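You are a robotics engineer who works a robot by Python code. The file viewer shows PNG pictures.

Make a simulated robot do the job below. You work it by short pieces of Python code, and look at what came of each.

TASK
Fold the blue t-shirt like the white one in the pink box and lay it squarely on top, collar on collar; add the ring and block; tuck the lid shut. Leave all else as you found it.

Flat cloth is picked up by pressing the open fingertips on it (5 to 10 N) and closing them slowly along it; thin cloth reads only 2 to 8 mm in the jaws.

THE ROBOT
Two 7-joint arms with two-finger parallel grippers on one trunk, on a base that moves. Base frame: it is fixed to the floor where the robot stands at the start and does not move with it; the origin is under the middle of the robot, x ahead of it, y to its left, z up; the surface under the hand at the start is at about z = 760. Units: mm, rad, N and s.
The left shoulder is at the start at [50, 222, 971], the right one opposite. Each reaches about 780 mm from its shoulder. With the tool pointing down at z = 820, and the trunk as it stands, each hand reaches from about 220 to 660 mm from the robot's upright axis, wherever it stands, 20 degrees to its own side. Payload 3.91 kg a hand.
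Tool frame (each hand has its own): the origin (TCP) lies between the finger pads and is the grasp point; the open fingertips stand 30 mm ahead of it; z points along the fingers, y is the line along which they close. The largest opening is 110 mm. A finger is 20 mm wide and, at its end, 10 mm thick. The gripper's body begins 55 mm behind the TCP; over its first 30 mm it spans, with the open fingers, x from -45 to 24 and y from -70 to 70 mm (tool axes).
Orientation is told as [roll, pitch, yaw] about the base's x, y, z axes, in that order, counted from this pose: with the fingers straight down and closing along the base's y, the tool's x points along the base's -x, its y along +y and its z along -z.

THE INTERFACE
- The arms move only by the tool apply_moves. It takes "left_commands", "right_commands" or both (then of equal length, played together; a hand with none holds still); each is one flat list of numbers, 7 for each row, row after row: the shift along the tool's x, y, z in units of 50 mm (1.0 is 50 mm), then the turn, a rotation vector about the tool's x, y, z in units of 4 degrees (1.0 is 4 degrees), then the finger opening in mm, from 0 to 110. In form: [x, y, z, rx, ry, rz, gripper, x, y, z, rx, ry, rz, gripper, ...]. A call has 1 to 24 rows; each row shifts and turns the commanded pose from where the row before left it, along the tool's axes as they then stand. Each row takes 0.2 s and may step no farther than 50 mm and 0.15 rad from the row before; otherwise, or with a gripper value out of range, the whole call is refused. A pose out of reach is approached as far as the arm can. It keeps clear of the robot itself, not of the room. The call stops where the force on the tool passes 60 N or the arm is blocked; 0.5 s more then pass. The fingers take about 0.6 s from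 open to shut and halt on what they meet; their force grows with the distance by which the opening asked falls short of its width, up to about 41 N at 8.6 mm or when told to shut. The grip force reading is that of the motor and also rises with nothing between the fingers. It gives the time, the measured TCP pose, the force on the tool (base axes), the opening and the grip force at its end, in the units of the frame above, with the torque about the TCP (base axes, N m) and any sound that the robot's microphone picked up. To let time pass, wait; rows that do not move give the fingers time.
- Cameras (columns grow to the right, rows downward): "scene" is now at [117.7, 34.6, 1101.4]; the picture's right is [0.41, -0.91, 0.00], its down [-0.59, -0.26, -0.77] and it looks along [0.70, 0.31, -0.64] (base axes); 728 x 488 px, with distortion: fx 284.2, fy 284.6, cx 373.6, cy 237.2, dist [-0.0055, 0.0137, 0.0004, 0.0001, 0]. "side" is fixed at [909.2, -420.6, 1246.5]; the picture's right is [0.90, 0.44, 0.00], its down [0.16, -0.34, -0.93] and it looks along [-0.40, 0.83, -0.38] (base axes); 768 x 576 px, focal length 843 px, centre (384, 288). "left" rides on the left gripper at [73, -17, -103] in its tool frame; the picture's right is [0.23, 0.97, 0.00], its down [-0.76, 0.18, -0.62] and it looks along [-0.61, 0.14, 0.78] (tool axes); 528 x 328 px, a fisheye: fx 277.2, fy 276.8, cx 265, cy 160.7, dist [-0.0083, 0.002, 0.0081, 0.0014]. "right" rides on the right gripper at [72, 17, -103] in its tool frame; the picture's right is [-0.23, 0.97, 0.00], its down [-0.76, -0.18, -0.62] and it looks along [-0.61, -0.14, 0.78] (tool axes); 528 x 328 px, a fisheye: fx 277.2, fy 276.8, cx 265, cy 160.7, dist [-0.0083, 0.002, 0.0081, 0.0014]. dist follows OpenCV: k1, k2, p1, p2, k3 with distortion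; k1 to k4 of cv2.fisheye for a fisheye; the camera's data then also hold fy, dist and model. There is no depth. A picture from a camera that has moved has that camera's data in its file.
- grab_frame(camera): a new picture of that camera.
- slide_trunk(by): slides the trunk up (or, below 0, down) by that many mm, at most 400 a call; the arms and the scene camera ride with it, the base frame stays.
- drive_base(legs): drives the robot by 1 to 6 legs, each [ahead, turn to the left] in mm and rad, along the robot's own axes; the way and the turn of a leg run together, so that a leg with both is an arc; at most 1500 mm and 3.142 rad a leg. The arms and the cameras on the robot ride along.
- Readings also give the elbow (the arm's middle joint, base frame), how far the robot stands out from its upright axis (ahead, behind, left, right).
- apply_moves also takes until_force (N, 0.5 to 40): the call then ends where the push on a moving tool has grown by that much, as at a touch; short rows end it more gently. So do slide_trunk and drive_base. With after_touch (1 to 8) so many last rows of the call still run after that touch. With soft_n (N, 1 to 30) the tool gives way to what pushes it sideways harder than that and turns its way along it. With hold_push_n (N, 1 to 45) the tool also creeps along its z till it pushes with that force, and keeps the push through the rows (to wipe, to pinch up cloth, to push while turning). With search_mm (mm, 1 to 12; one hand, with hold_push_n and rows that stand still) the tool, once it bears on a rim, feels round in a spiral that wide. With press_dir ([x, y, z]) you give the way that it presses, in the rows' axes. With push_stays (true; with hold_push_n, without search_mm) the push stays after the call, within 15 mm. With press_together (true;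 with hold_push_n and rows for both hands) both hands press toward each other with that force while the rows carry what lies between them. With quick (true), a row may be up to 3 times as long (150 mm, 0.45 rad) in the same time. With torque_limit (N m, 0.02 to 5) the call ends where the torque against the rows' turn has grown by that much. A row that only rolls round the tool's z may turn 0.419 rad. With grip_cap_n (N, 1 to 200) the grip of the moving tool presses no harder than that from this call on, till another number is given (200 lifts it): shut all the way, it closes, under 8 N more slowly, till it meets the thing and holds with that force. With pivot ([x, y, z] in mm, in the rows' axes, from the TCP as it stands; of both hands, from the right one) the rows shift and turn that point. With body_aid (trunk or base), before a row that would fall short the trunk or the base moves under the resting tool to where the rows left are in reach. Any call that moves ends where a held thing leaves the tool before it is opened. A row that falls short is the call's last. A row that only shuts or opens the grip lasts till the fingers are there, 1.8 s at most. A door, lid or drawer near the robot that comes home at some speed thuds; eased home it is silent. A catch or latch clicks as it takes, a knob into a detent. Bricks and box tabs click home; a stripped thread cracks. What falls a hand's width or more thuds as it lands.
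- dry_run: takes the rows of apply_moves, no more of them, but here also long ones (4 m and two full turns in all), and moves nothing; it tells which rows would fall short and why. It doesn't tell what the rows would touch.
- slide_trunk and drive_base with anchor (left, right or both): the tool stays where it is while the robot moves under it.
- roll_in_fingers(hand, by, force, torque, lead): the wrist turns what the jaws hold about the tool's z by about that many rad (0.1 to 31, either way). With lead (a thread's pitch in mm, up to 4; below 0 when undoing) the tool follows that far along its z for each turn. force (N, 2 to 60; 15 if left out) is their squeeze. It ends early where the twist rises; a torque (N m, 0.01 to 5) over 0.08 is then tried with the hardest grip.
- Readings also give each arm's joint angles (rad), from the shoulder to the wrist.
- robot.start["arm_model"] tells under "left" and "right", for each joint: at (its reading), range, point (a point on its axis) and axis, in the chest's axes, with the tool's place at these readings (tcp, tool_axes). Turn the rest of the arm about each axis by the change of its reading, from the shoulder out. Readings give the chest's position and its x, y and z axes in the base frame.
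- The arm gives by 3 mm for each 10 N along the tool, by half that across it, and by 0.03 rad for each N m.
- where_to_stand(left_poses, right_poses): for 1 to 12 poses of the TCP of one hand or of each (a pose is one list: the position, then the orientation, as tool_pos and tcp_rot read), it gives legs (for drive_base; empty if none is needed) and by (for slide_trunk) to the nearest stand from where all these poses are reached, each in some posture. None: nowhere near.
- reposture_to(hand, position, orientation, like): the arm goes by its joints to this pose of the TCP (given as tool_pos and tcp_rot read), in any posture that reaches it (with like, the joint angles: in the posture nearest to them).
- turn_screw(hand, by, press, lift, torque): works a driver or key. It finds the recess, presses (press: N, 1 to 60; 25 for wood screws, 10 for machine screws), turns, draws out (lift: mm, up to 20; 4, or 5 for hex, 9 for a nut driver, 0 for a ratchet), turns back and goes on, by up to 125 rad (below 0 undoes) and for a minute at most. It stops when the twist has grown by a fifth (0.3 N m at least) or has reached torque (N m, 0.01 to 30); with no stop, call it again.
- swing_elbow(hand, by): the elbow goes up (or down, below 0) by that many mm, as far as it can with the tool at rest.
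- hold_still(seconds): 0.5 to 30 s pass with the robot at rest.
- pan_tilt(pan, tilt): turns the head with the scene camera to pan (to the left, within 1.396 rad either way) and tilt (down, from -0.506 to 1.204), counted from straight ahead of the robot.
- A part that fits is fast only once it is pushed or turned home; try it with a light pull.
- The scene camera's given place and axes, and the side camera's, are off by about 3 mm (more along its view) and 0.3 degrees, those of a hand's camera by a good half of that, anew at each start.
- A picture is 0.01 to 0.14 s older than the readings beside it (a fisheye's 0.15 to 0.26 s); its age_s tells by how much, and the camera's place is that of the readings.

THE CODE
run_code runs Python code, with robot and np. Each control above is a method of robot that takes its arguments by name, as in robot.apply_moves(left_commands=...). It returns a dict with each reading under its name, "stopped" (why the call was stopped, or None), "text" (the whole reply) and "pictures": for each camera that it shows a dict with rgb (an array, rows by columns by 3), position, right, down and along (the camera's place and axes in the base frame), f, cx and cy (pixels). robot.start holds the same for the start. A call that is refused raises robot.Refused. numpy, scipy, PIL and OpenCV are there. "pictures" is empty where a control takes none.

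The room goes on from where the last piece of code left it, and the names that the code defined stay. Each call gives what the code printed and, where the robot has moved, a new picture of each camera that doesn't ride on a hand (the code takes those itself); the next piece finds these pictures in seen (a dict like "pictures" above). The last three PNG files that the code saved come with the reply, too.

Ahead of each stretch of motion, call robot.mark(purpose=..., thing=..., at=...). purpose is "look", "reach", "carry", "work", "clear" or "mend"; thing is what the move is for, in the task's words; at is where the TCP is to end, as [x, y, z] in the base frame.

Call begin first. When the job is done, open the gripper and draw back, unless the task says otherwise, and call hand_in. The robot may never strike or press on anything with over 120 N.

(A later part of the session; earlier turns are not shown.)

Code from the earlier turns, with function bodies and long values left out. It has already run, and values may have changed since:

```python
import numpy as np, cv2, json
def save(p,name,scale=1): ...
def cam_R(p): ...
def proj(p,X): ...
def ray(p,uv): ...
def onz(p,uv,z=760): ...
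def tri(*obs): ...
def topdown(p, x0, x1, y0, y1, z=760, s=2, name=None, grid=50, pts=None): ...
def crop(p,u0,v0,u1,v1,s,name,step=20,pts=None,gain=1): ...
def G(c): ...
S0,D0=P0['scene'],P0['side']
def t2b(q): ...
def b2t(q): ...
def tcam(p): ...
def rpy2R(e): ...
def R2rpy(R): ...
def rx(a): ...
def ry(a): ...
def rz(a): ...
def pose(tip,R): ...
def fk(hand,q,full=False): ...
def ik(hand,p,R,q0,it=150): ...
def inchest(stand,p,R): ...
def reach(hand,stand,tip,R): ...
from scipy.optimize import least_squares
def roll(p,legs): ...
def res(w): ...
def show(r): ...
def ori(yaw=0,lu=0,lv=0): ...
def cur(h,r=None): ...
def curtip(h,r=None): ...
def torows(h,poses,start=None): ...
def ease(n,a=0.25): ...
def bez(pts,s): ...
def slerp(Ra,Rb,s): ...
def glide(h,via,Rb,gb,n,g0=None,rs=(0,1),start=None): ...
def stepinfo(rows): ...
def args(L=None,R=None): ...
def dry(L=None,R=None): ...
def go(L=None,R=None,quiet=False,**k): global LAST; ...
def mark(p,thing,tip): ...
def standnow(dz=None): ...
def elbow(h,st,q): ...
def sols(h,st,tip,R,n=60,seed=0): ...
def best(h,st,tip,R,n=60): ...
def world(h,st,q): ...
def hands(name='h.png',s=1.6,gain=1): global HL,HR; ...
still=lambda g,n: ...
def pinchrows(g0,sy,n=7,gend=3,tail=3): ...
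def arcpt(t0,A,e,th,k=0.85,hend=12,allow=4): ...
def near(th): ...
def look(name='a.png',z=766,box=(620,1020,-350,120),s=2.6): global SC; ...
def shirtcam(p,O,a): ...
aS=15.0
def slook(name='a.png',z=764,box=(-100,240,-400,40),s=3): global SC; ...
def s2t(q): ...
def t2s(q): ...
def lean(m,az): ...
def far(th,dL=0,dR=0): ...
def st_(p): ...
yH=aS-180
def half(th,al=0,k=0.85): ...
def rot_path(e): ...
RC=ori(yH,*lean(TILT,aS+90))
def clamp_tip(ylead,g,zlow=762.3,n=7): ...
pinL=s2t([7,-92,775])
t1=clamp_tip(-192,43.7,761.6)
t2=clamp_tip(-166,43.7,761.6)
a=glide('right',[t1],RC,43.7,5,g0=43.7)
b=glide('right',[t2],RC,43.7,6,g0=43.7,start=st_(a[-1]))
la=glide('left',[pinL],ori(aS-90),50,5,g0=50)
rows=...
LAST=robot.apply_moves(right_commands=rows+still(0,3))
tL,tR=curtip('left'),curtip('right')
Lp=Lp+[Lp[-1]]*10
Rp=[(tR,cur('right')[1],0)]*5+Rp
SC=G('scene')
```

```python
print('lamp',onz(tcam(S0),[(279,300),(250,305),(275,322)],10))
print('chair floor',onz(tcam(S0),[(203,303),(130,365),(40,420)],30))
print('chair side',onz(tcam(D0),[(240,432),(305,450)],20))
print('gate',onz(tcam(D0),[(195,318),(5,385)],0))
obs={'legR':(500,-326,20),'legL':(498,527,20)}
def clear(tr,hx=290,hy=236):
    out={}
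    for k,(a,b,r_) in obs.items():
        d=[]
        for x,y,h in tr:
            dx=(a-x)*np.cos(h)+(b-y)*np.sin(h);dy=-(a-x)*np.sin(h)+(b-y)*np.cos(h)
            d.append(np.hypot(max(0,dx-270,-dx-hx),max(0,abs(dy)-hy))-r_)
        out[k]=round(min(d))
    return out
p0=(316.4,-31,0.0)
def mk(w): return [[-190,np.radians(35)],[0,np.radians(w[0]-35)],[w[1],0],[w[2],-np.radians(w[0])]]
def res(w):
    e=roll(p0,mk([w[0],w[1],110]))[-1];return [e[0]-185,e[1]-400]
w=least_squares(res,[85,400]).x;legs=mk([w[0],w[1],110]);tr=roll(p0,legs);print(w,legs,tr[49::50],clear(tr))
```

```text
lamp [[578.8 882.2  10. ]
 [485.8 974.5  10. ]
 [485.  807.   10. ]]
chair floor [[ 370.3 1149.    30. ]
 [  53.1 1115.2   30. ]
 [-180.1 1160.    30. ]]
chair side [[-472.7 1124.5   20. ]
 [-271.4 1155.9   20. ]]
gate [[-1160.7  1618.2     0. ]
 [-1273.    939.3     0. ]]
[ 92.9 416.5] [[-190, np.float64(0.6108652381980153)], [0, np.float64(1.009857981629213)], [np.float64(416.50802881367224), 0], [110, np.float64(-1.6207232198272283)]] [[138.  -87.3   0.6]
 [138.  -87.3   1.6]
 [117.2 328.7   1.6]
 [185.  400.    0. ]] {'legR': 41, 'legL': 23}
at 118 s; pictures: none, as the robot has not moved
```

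```python
mark("carry","blue t-shirt",[560,420,1060])
Rp=glide('right',[[690,-25,1000]],ori(-90,12),0,13,g0=0);dry(None,Rp);go(None,Rp,quiet=True)
LAST=robot.slide_trunk(by=60)
robot.pan_tilt(pan=0.0,tilt=0.72)
def res(w):
    e=roll(p0,mk([w[0],w[1],100]))[-1];return [e[0]-172,e[1]-395]
w=least_squares(res,[85,400]).x;legs=[[float(a),float(b)] for a,b in mk([w[0],w[1],100])];tr=roll(p0,legs);print(legs,tr[49::50],clear(tr))
LAST=robot.drive_base(legs=legs[:3]);show(LAST);print(LAST['stands out'])
```

```text
{'right_commands': (np.float64(3.1), np.float64(0.137))}
every row is in reach
[[-190.0, 0.6108652381980153], [0.0, 1.0246047662823072], [418.0250952571601, 0.0], [100.0, -1.6354700044803225]] [[138.  -87.3   0.6]
 [138.  -87.3   1.6]
 [111.  329.9   1.6]
 [172.  395.    0. ]] {'legR': 41, 'legL': 36}
t 130.8 stopped None
left tip [-122.8  589.3  969.1] z [0.0, 0.0, -1.0] y [-0.9, 0.44, -0.0] F [-0.2  0.1  0.7] gap 49.6 gf 0.0 elb [-385.9  478.7 1142. ]
right tip [  86.   703.9 1059.7] z [-0.01, 0.2, -0.98] y [-0.06, 0.98, 0.2] F [1.5 0.3 0.1] gap 3.4 gf 40.8 elb [ 376.   663.7 1244. ]
stand [113.6 327.3] 93.4 chest z 1125.6
[410.0, 290.0, 550.0, 330.0]
at 131 s; pictures: scene, side
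```

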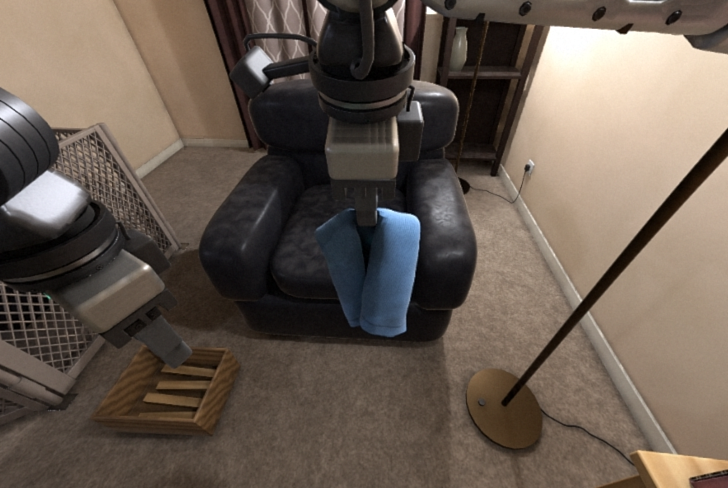

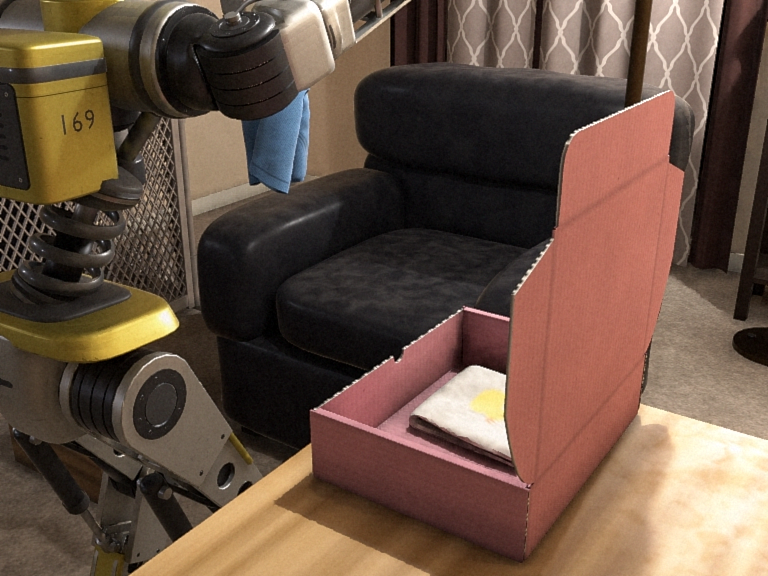

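```python
st=standnow();p1=(113.6,327.3,np.radians(93.4));lg=[[100.0,float(-np.radians(93.4))]];tr=roll(p1,lg);print(tr[-1],clear(tr))
LAST=robot.drive_base(legs=lg);show(LAST);print(LAST['right_joint angles'],LAST['left_joint angles'])
hands();SD=G('side');crop(SD,250,0,700,576,1.9,'a.png')
```

```text
[174.8 392.3  -0. ] {'legR': 375, 'legL': 33}
t 137.7 stopped None
left tip [448.8 619.5 968.8] z [0.0, -0.0, -1.0] y [0.49, 0.87, -0.0] F [-0.3 -1.4  0.7] gap 49.6 gf 0.1 elb [ 351.1  888.5 1142. ]
right tip [ 551.9  404.  1059. ] z [0.2, 0.0, -0.98] y [0.98, 0.01, 0.2] F [-1.2 -1.6 -0.9] gap 3.4 gf 40.5 elb [ 495.2  116.4 1244. ]
stand [177.  398.4] 0.06 chest z 1125.6
[1.983, 0.265, -1.492, 1.82, -1.342, 1.649, 0.0] [1.672, 1.189, -1.381, 2.468, 1.815, -1.712, 0.78]
at 139 s; pictures: scene, side, h.png, a.png
```

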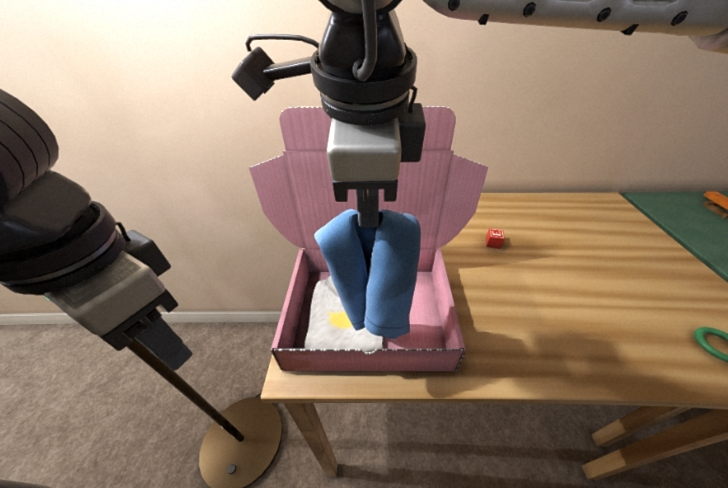

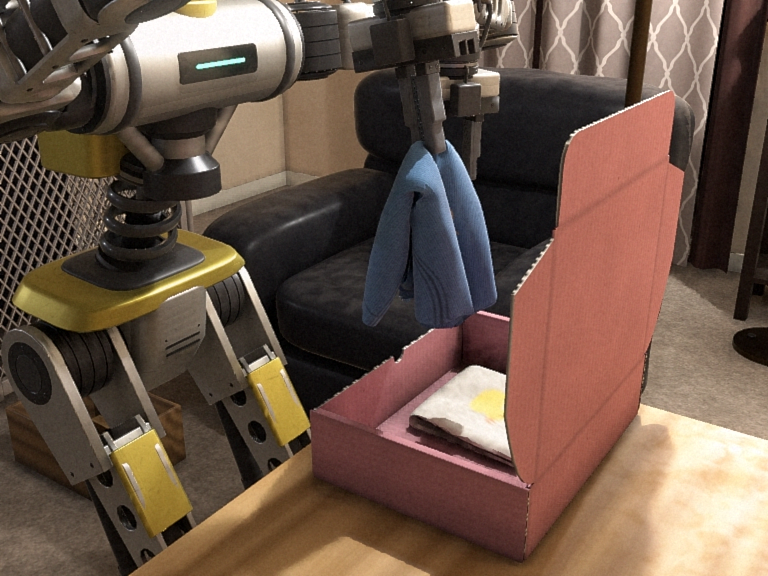

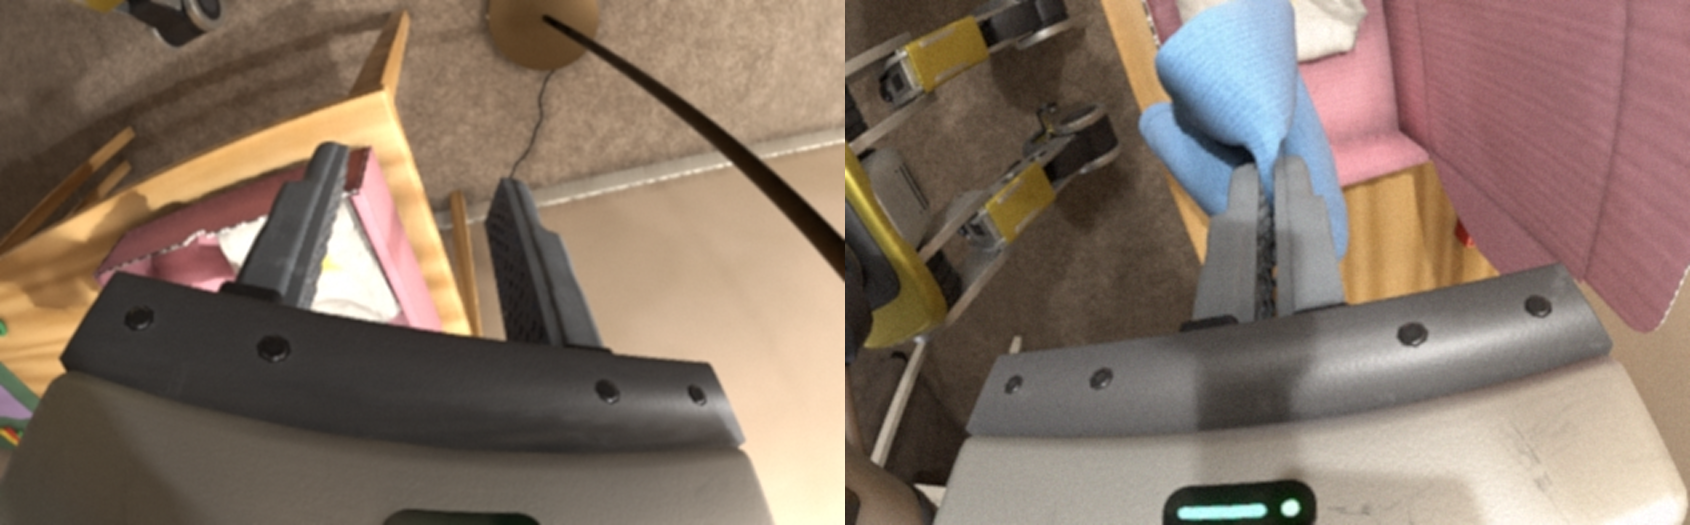

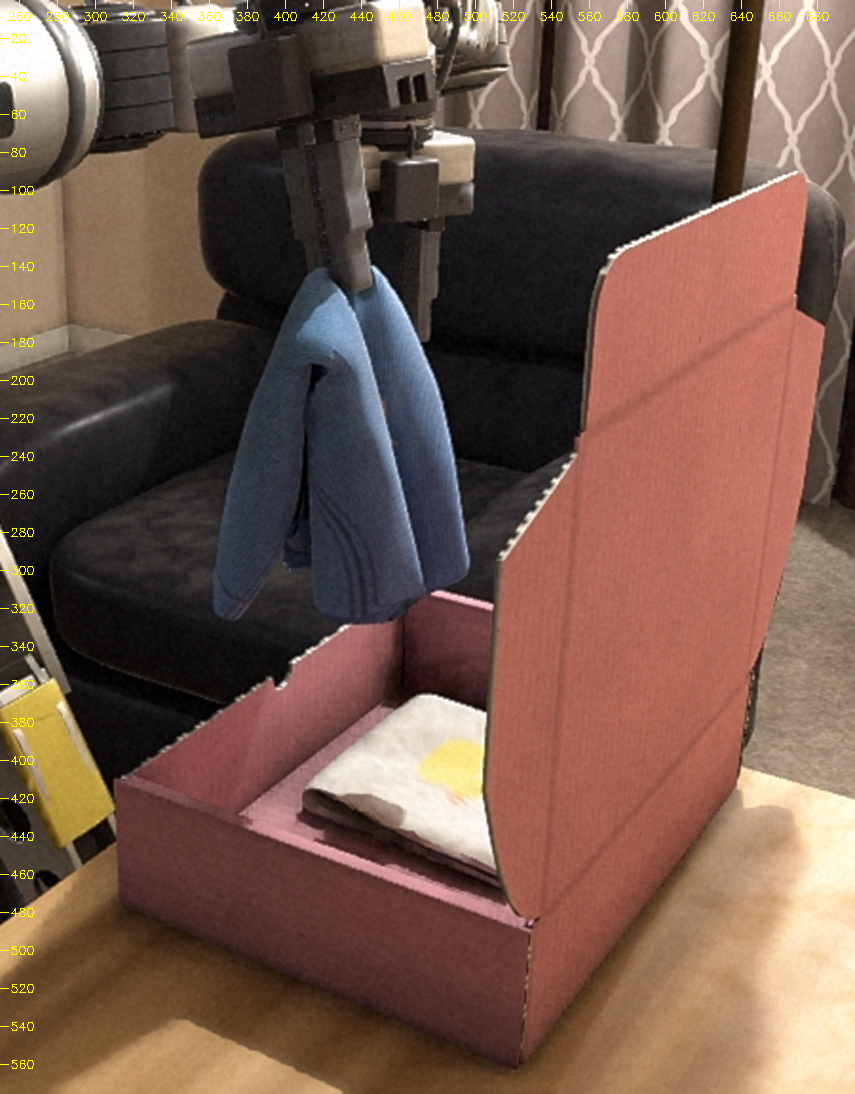

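```python
SC=G('scene')
boxpts=np.array([t2b(q) for q in [[511,257,838],[511,551.5,838],[736,258,838],[736,551.5,838],[735,272,1056],[735,541.5,1056],[735,207.5,1027.5],[735,605,1028],[536,517,784],[536,379,784],[707,487,782]]])
crop(SC,240,95,500,385,3.6,'a.png',pts=boxpts)
crop(SD,340,120,520,340,4.5,'b.png',gain=1.3)
```

```text
at 139 s; pictures: a.png, b.png
```

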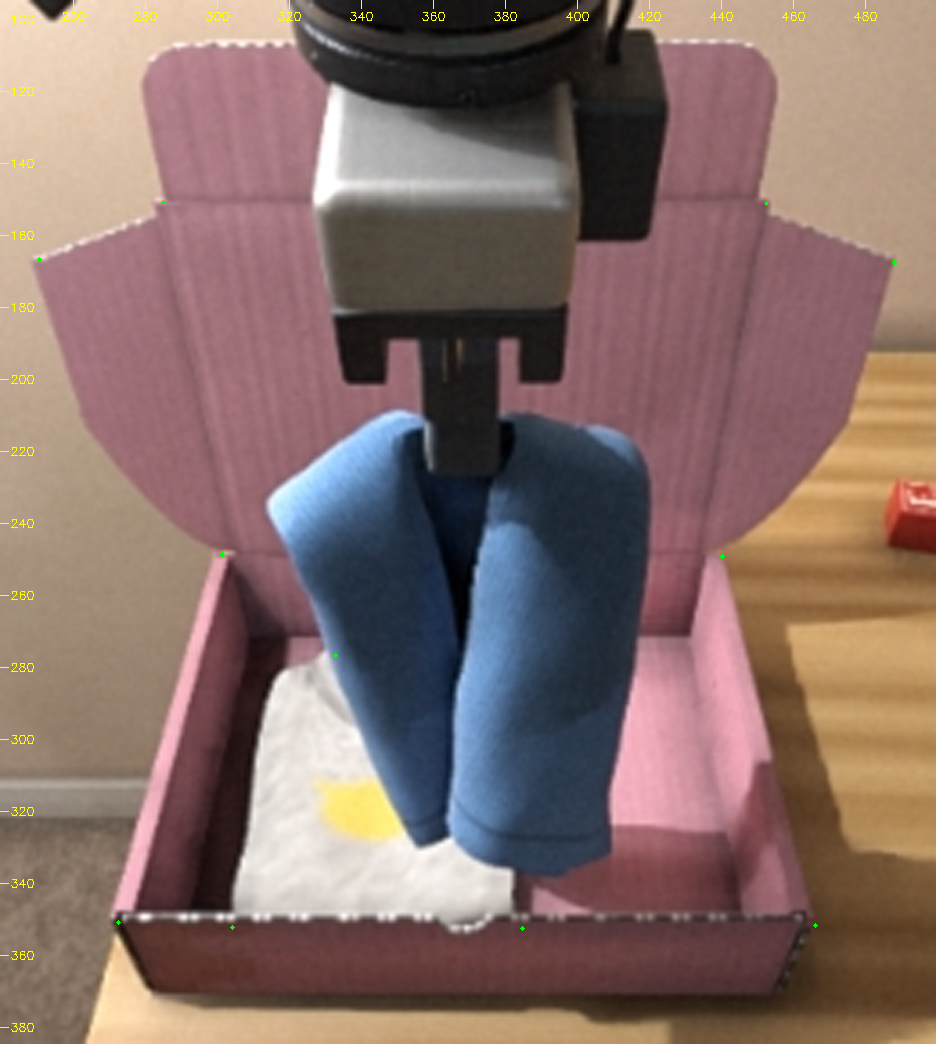

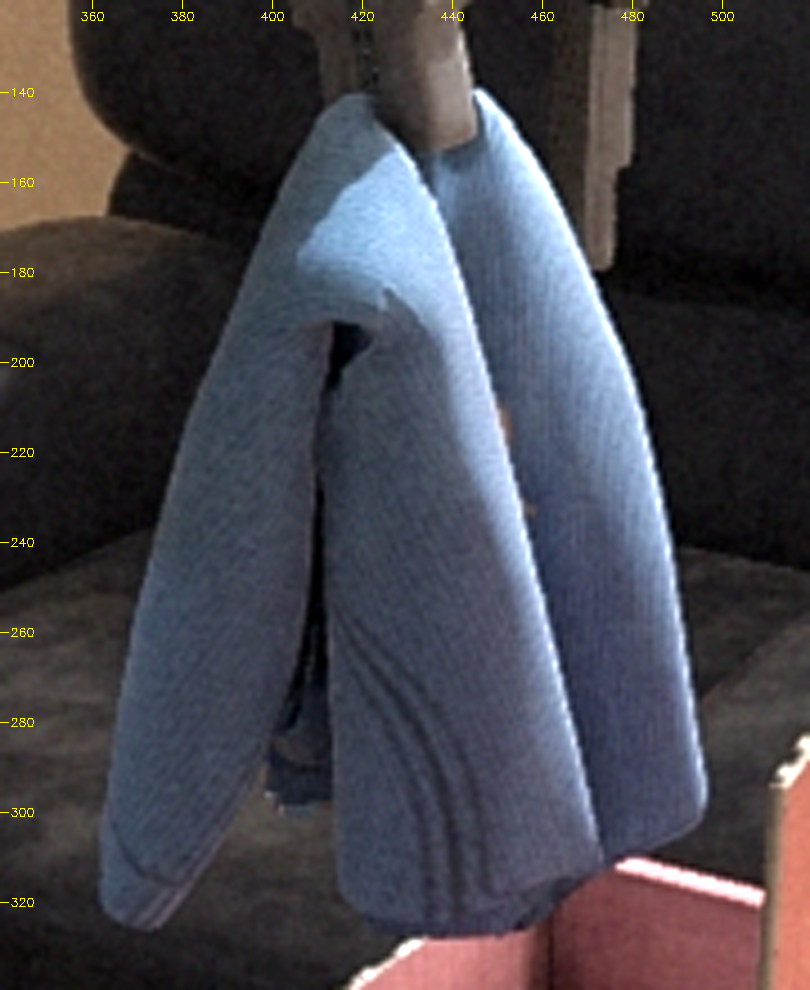

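```python
print('hem low',tri((tcam(SC),(388,337)),(tcam(SD),(368,325))))
mark("carry","blue t-shirt",[695,451,985])
Rp=glide('right',[[640,451,1065],[695,451,1040],[695,451,985]],ori(-90,38),0,16,g0=0);dry(None,Rp);go(None,Rp)
def views(gain=1.3):
    global SC,SD
    SC=G('scene');SD=G('side');hands(gain=1.0)
    crop(SC,255,170,485,380,4.5,'a.png');crop(SD,370,180,600,500,3.2,'b.png',gain=gain)
views()
```

```text
hem low (array([503.3, 372.5, 882.1]), [7.3, 7.3])
{'right_commands': (np.float64(15.8), np.float64(0.038))}
every row is in reach
t 142.9 stopped None
left tip [448.6 619.4 968.9] z [0.0, -0.0, -1.0] y [0.49, 0.87, -0.0] F [-0.4 -1.3  0.9] gap 49.6 gf 0.1 elb [ 351.1  888.5 1142. ]
right tip [694.9 450.4 984.8] z [0.62, 0.0, -0.79] y [0.79, -0.0, 0.62] F [-1.6 -3.4 -0.2] gap 3.4 gf 41.2 elb [ 514.5  168.8 1207. ]
stand [176.9 398.4] 0.18 chest z 1125.6
at 144 s; pictures: scene, side, h.png, a.png, b.png
```

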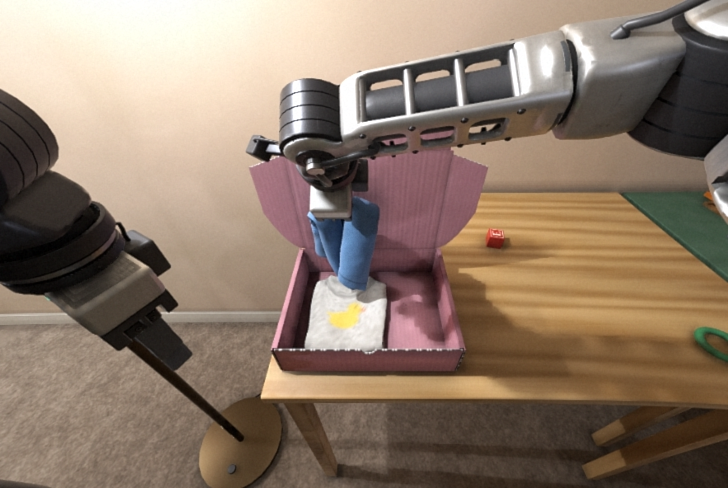

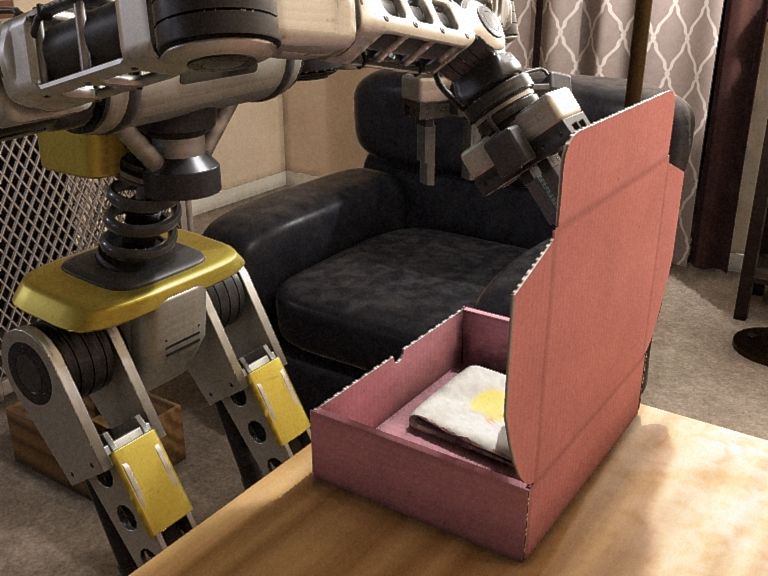

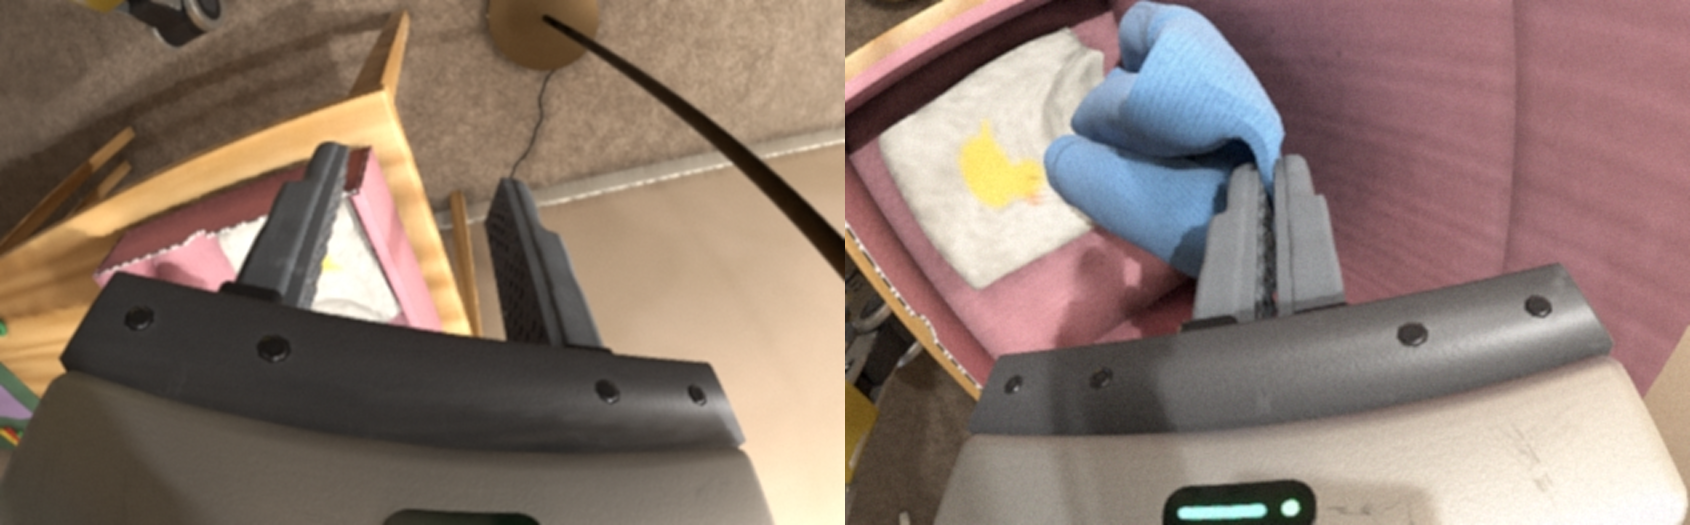

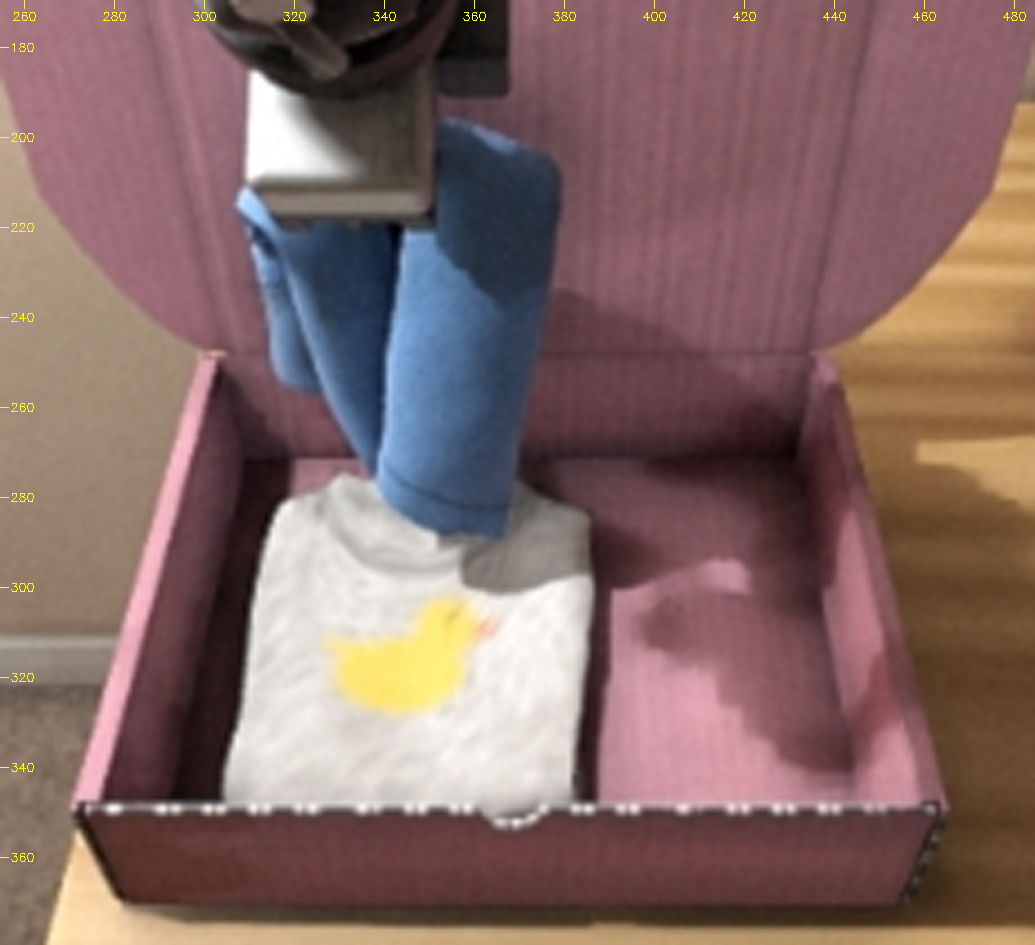

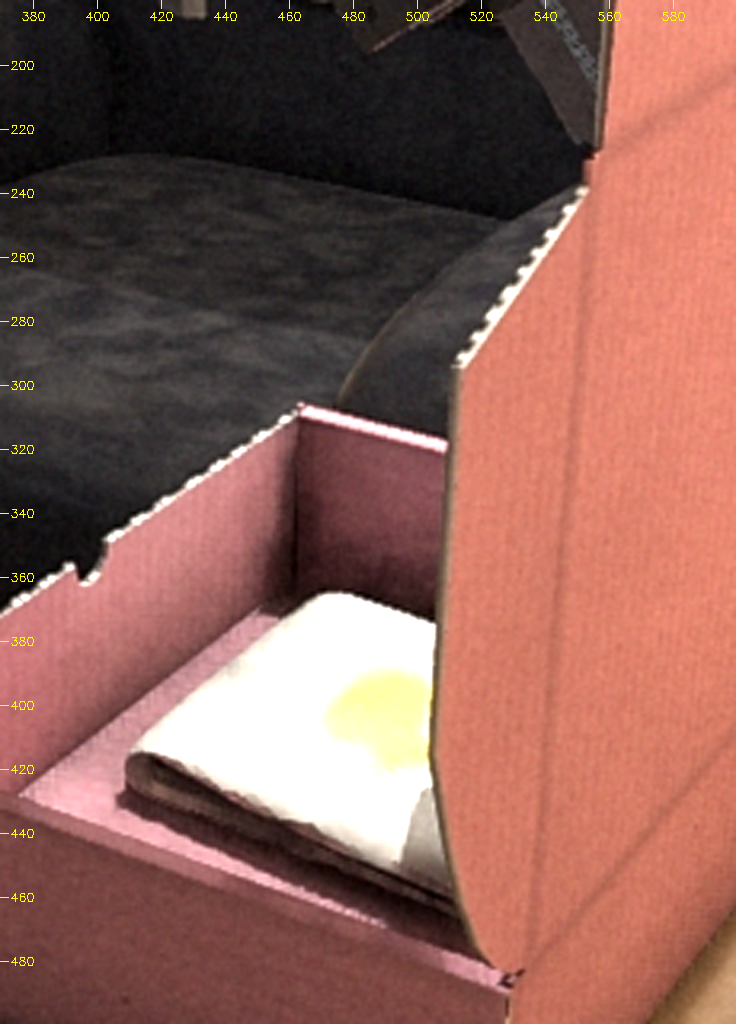

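```python
Rp=glide('right',[[700,451,955],[620,451,945],[560,451,885]],ori(-90,40),0,14,g0=0);dry(None,Rp);go(None,Rp);views()
```

```text
{'right_commands': (np.float64(16.5), np.float64(0.003))}
every row is in reach
t 146.6 stopped None
left tip [448.5 619.4 968.9] z [0.0, -0.0, -1.0] y [0.49, 0.87, -0.0] F [-1.  -1.6  0.7] gap 49.6 gf 0.0 elb [ 351.1  888.5 1143. ]
right tip [559.5 450.8 885.9] z [0.64, -0.0, -0.77] y [0.77, 0.01, 0.64] F [-0.2 -1.9 -0.7] gap 3.4 gf 41.0 elb [ 521.   206.2 1168. ]
stand [176.9 398.4] 0.18 chest z 1126.4
at 147 s; pictures: scene, side, h.png, a.png, b.png
```

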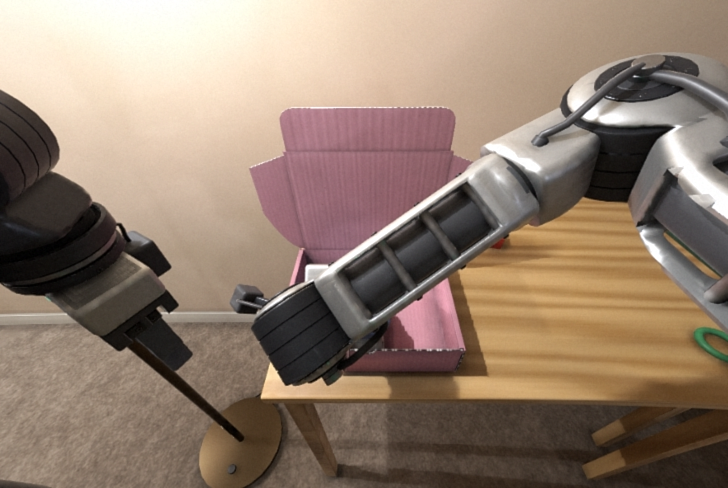

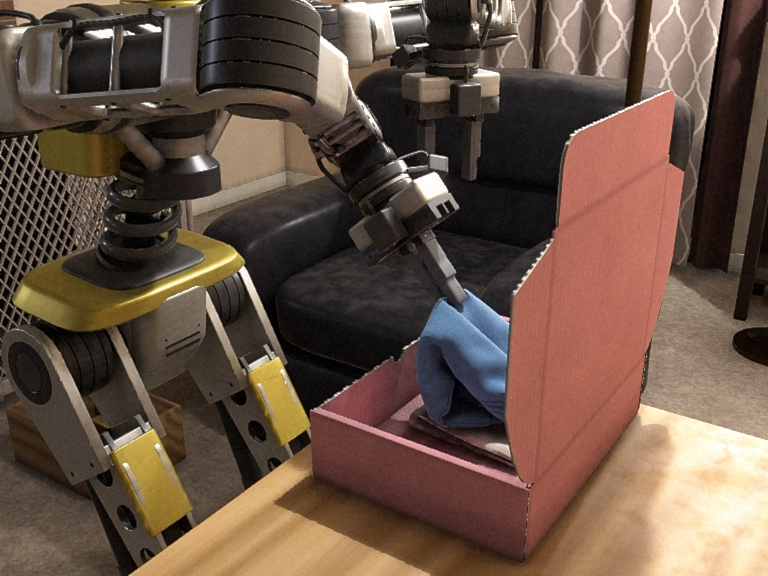

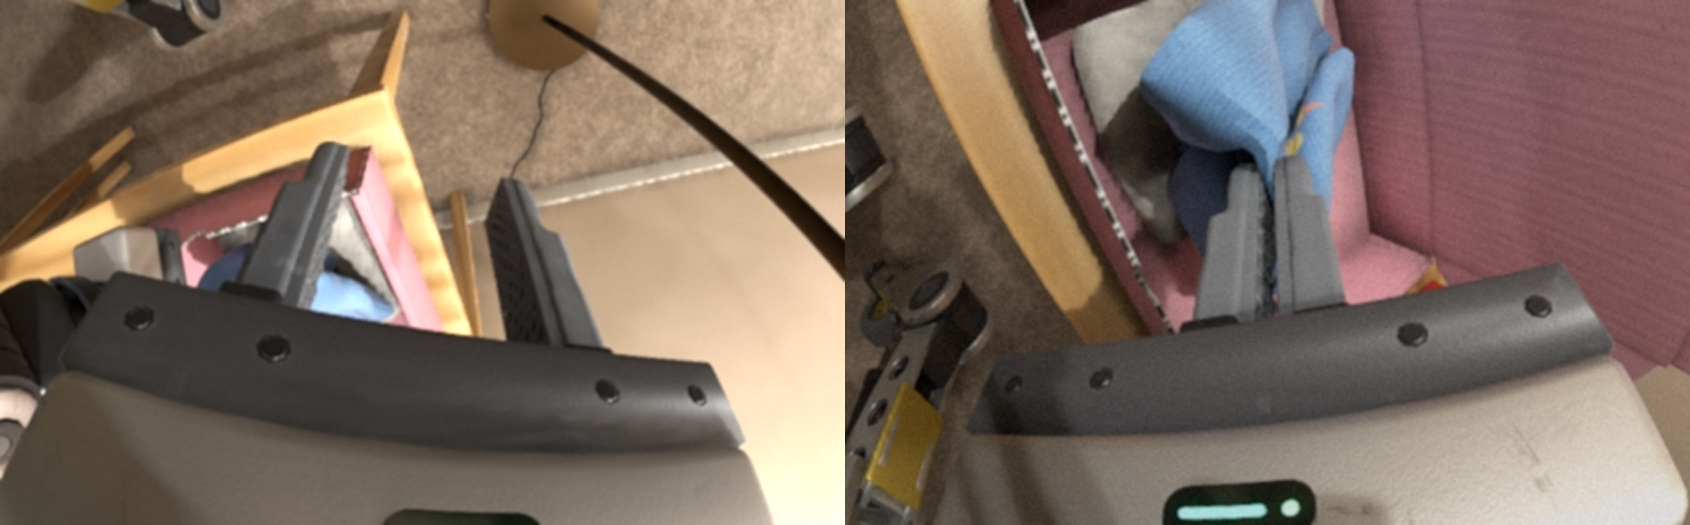

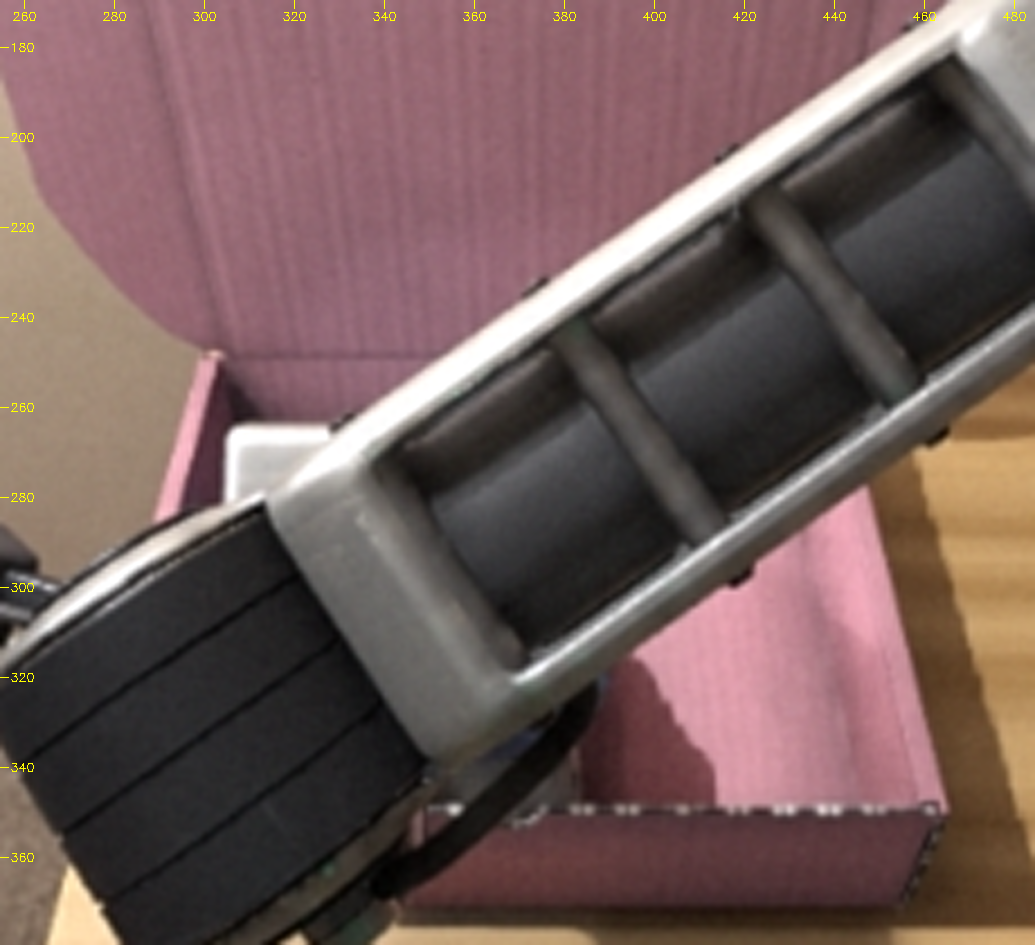

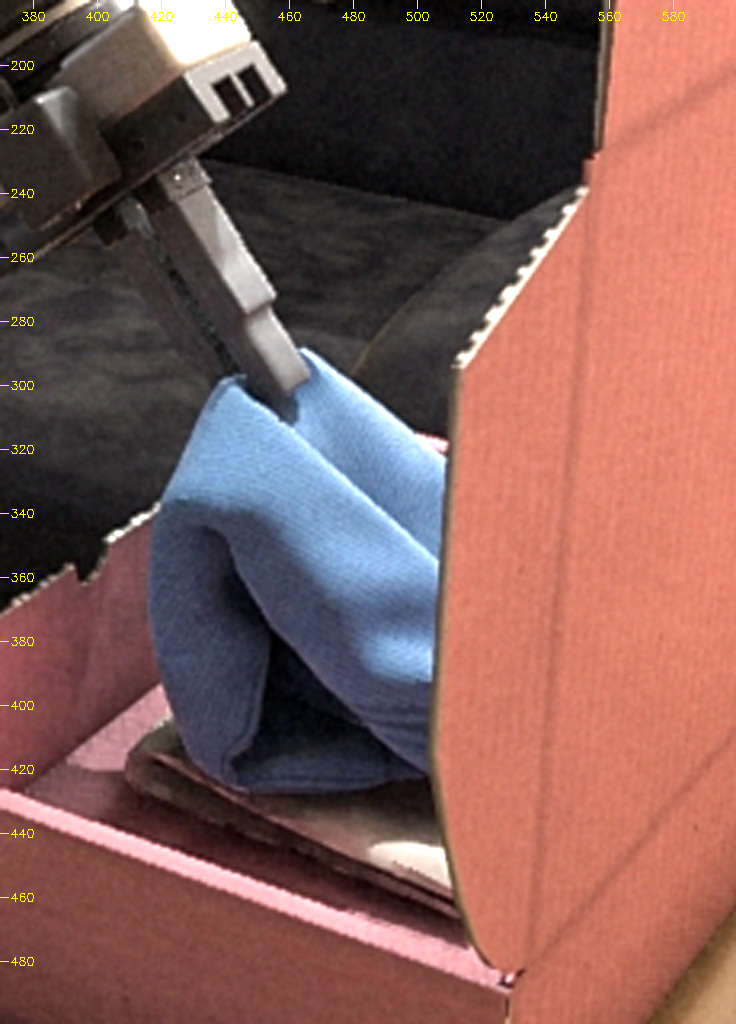

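```python
crop(HL,90,80,290,220,6,'a.png',gain=1.0)
crop(HR,110,0,350,200,5,'b.png',gain=1.5)
```

```text
at 147 s; pictures: a.png, b.png
```

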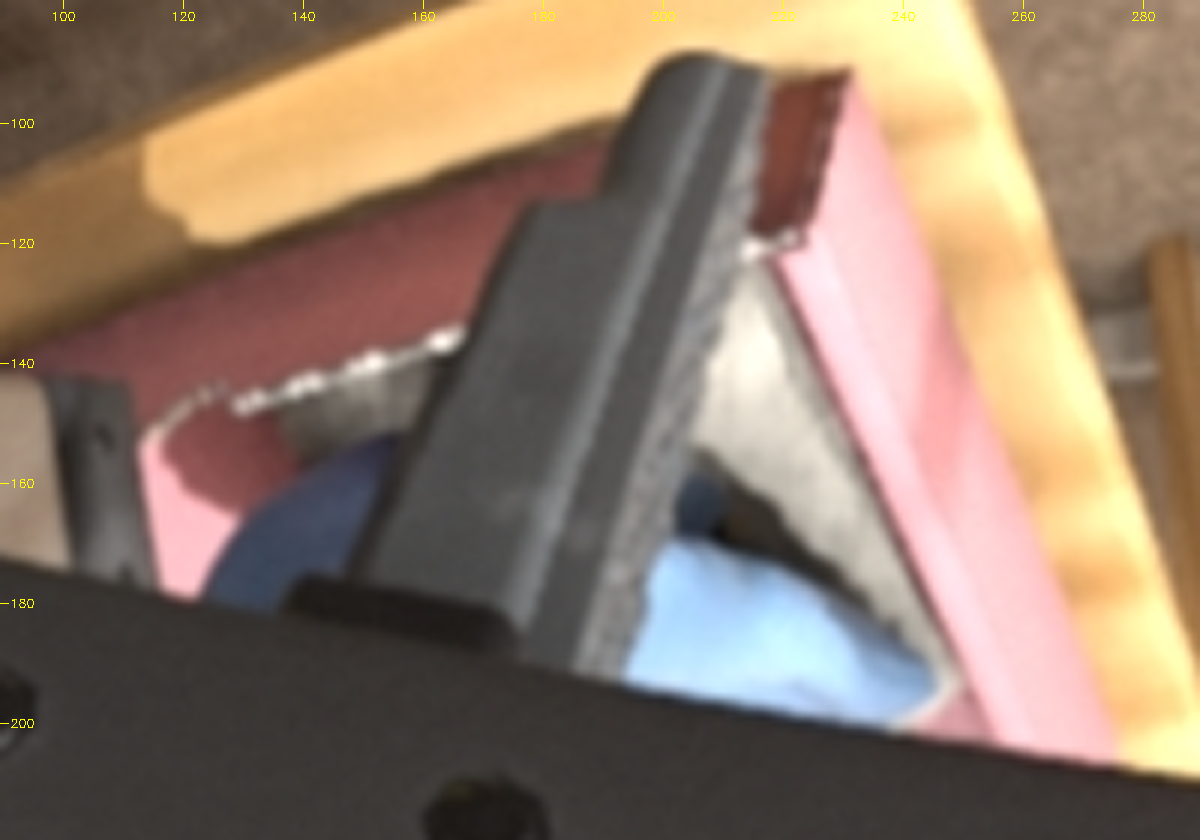

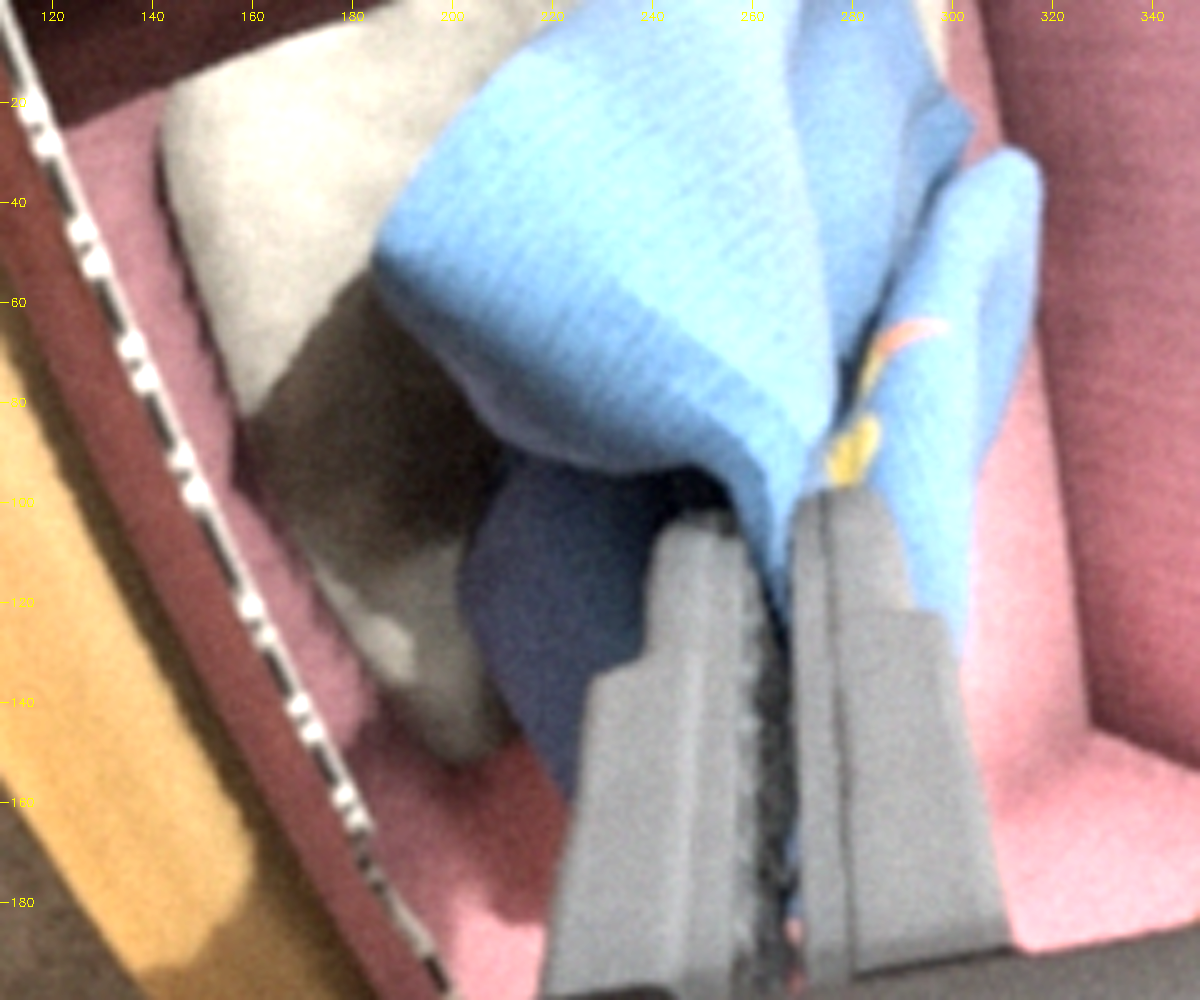

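```python
mark("mend","blue t-shirt",[478,451,856])
Rp=glide('right',[[520,451,905],[470,451,905],[476,451,856]],ori(-90,24),0,12,g0=0);d=dry(None,Rp)
if 'every row' in d['text']:
    go(None,Rp)
    SD=G('side');hands();crop(SD,300,200,560,500,3.4,'b.png',gain=1.3)
```

```text
{'right_commands': (np.float64(12.1), np.float64(0.031))}
every row is in reach
t 149.6 stopped None
left tip [448.5 619.4 968.9] z [0.0, -0.0, -1.0] y [0.49, 0.87, -0.0] F [-0.9 -1.6  0.7] gap 49.6 gf 0.0 elb [ 351.1  888.5 1143. ]
right tip [476.2 451.9 855.2] z [0.41, 0.0, -0.91] y [0.91, -0.0, 0.41] F [ 0.5 -2.  -0.1] gap 3.4 gf 40.7 elb [ 523.2  211.6 1138. ]
stand [176.9 398.4] 0.18 chest z 1126.4
at 150 s; pictures: scene, side, h.png, b.png
```

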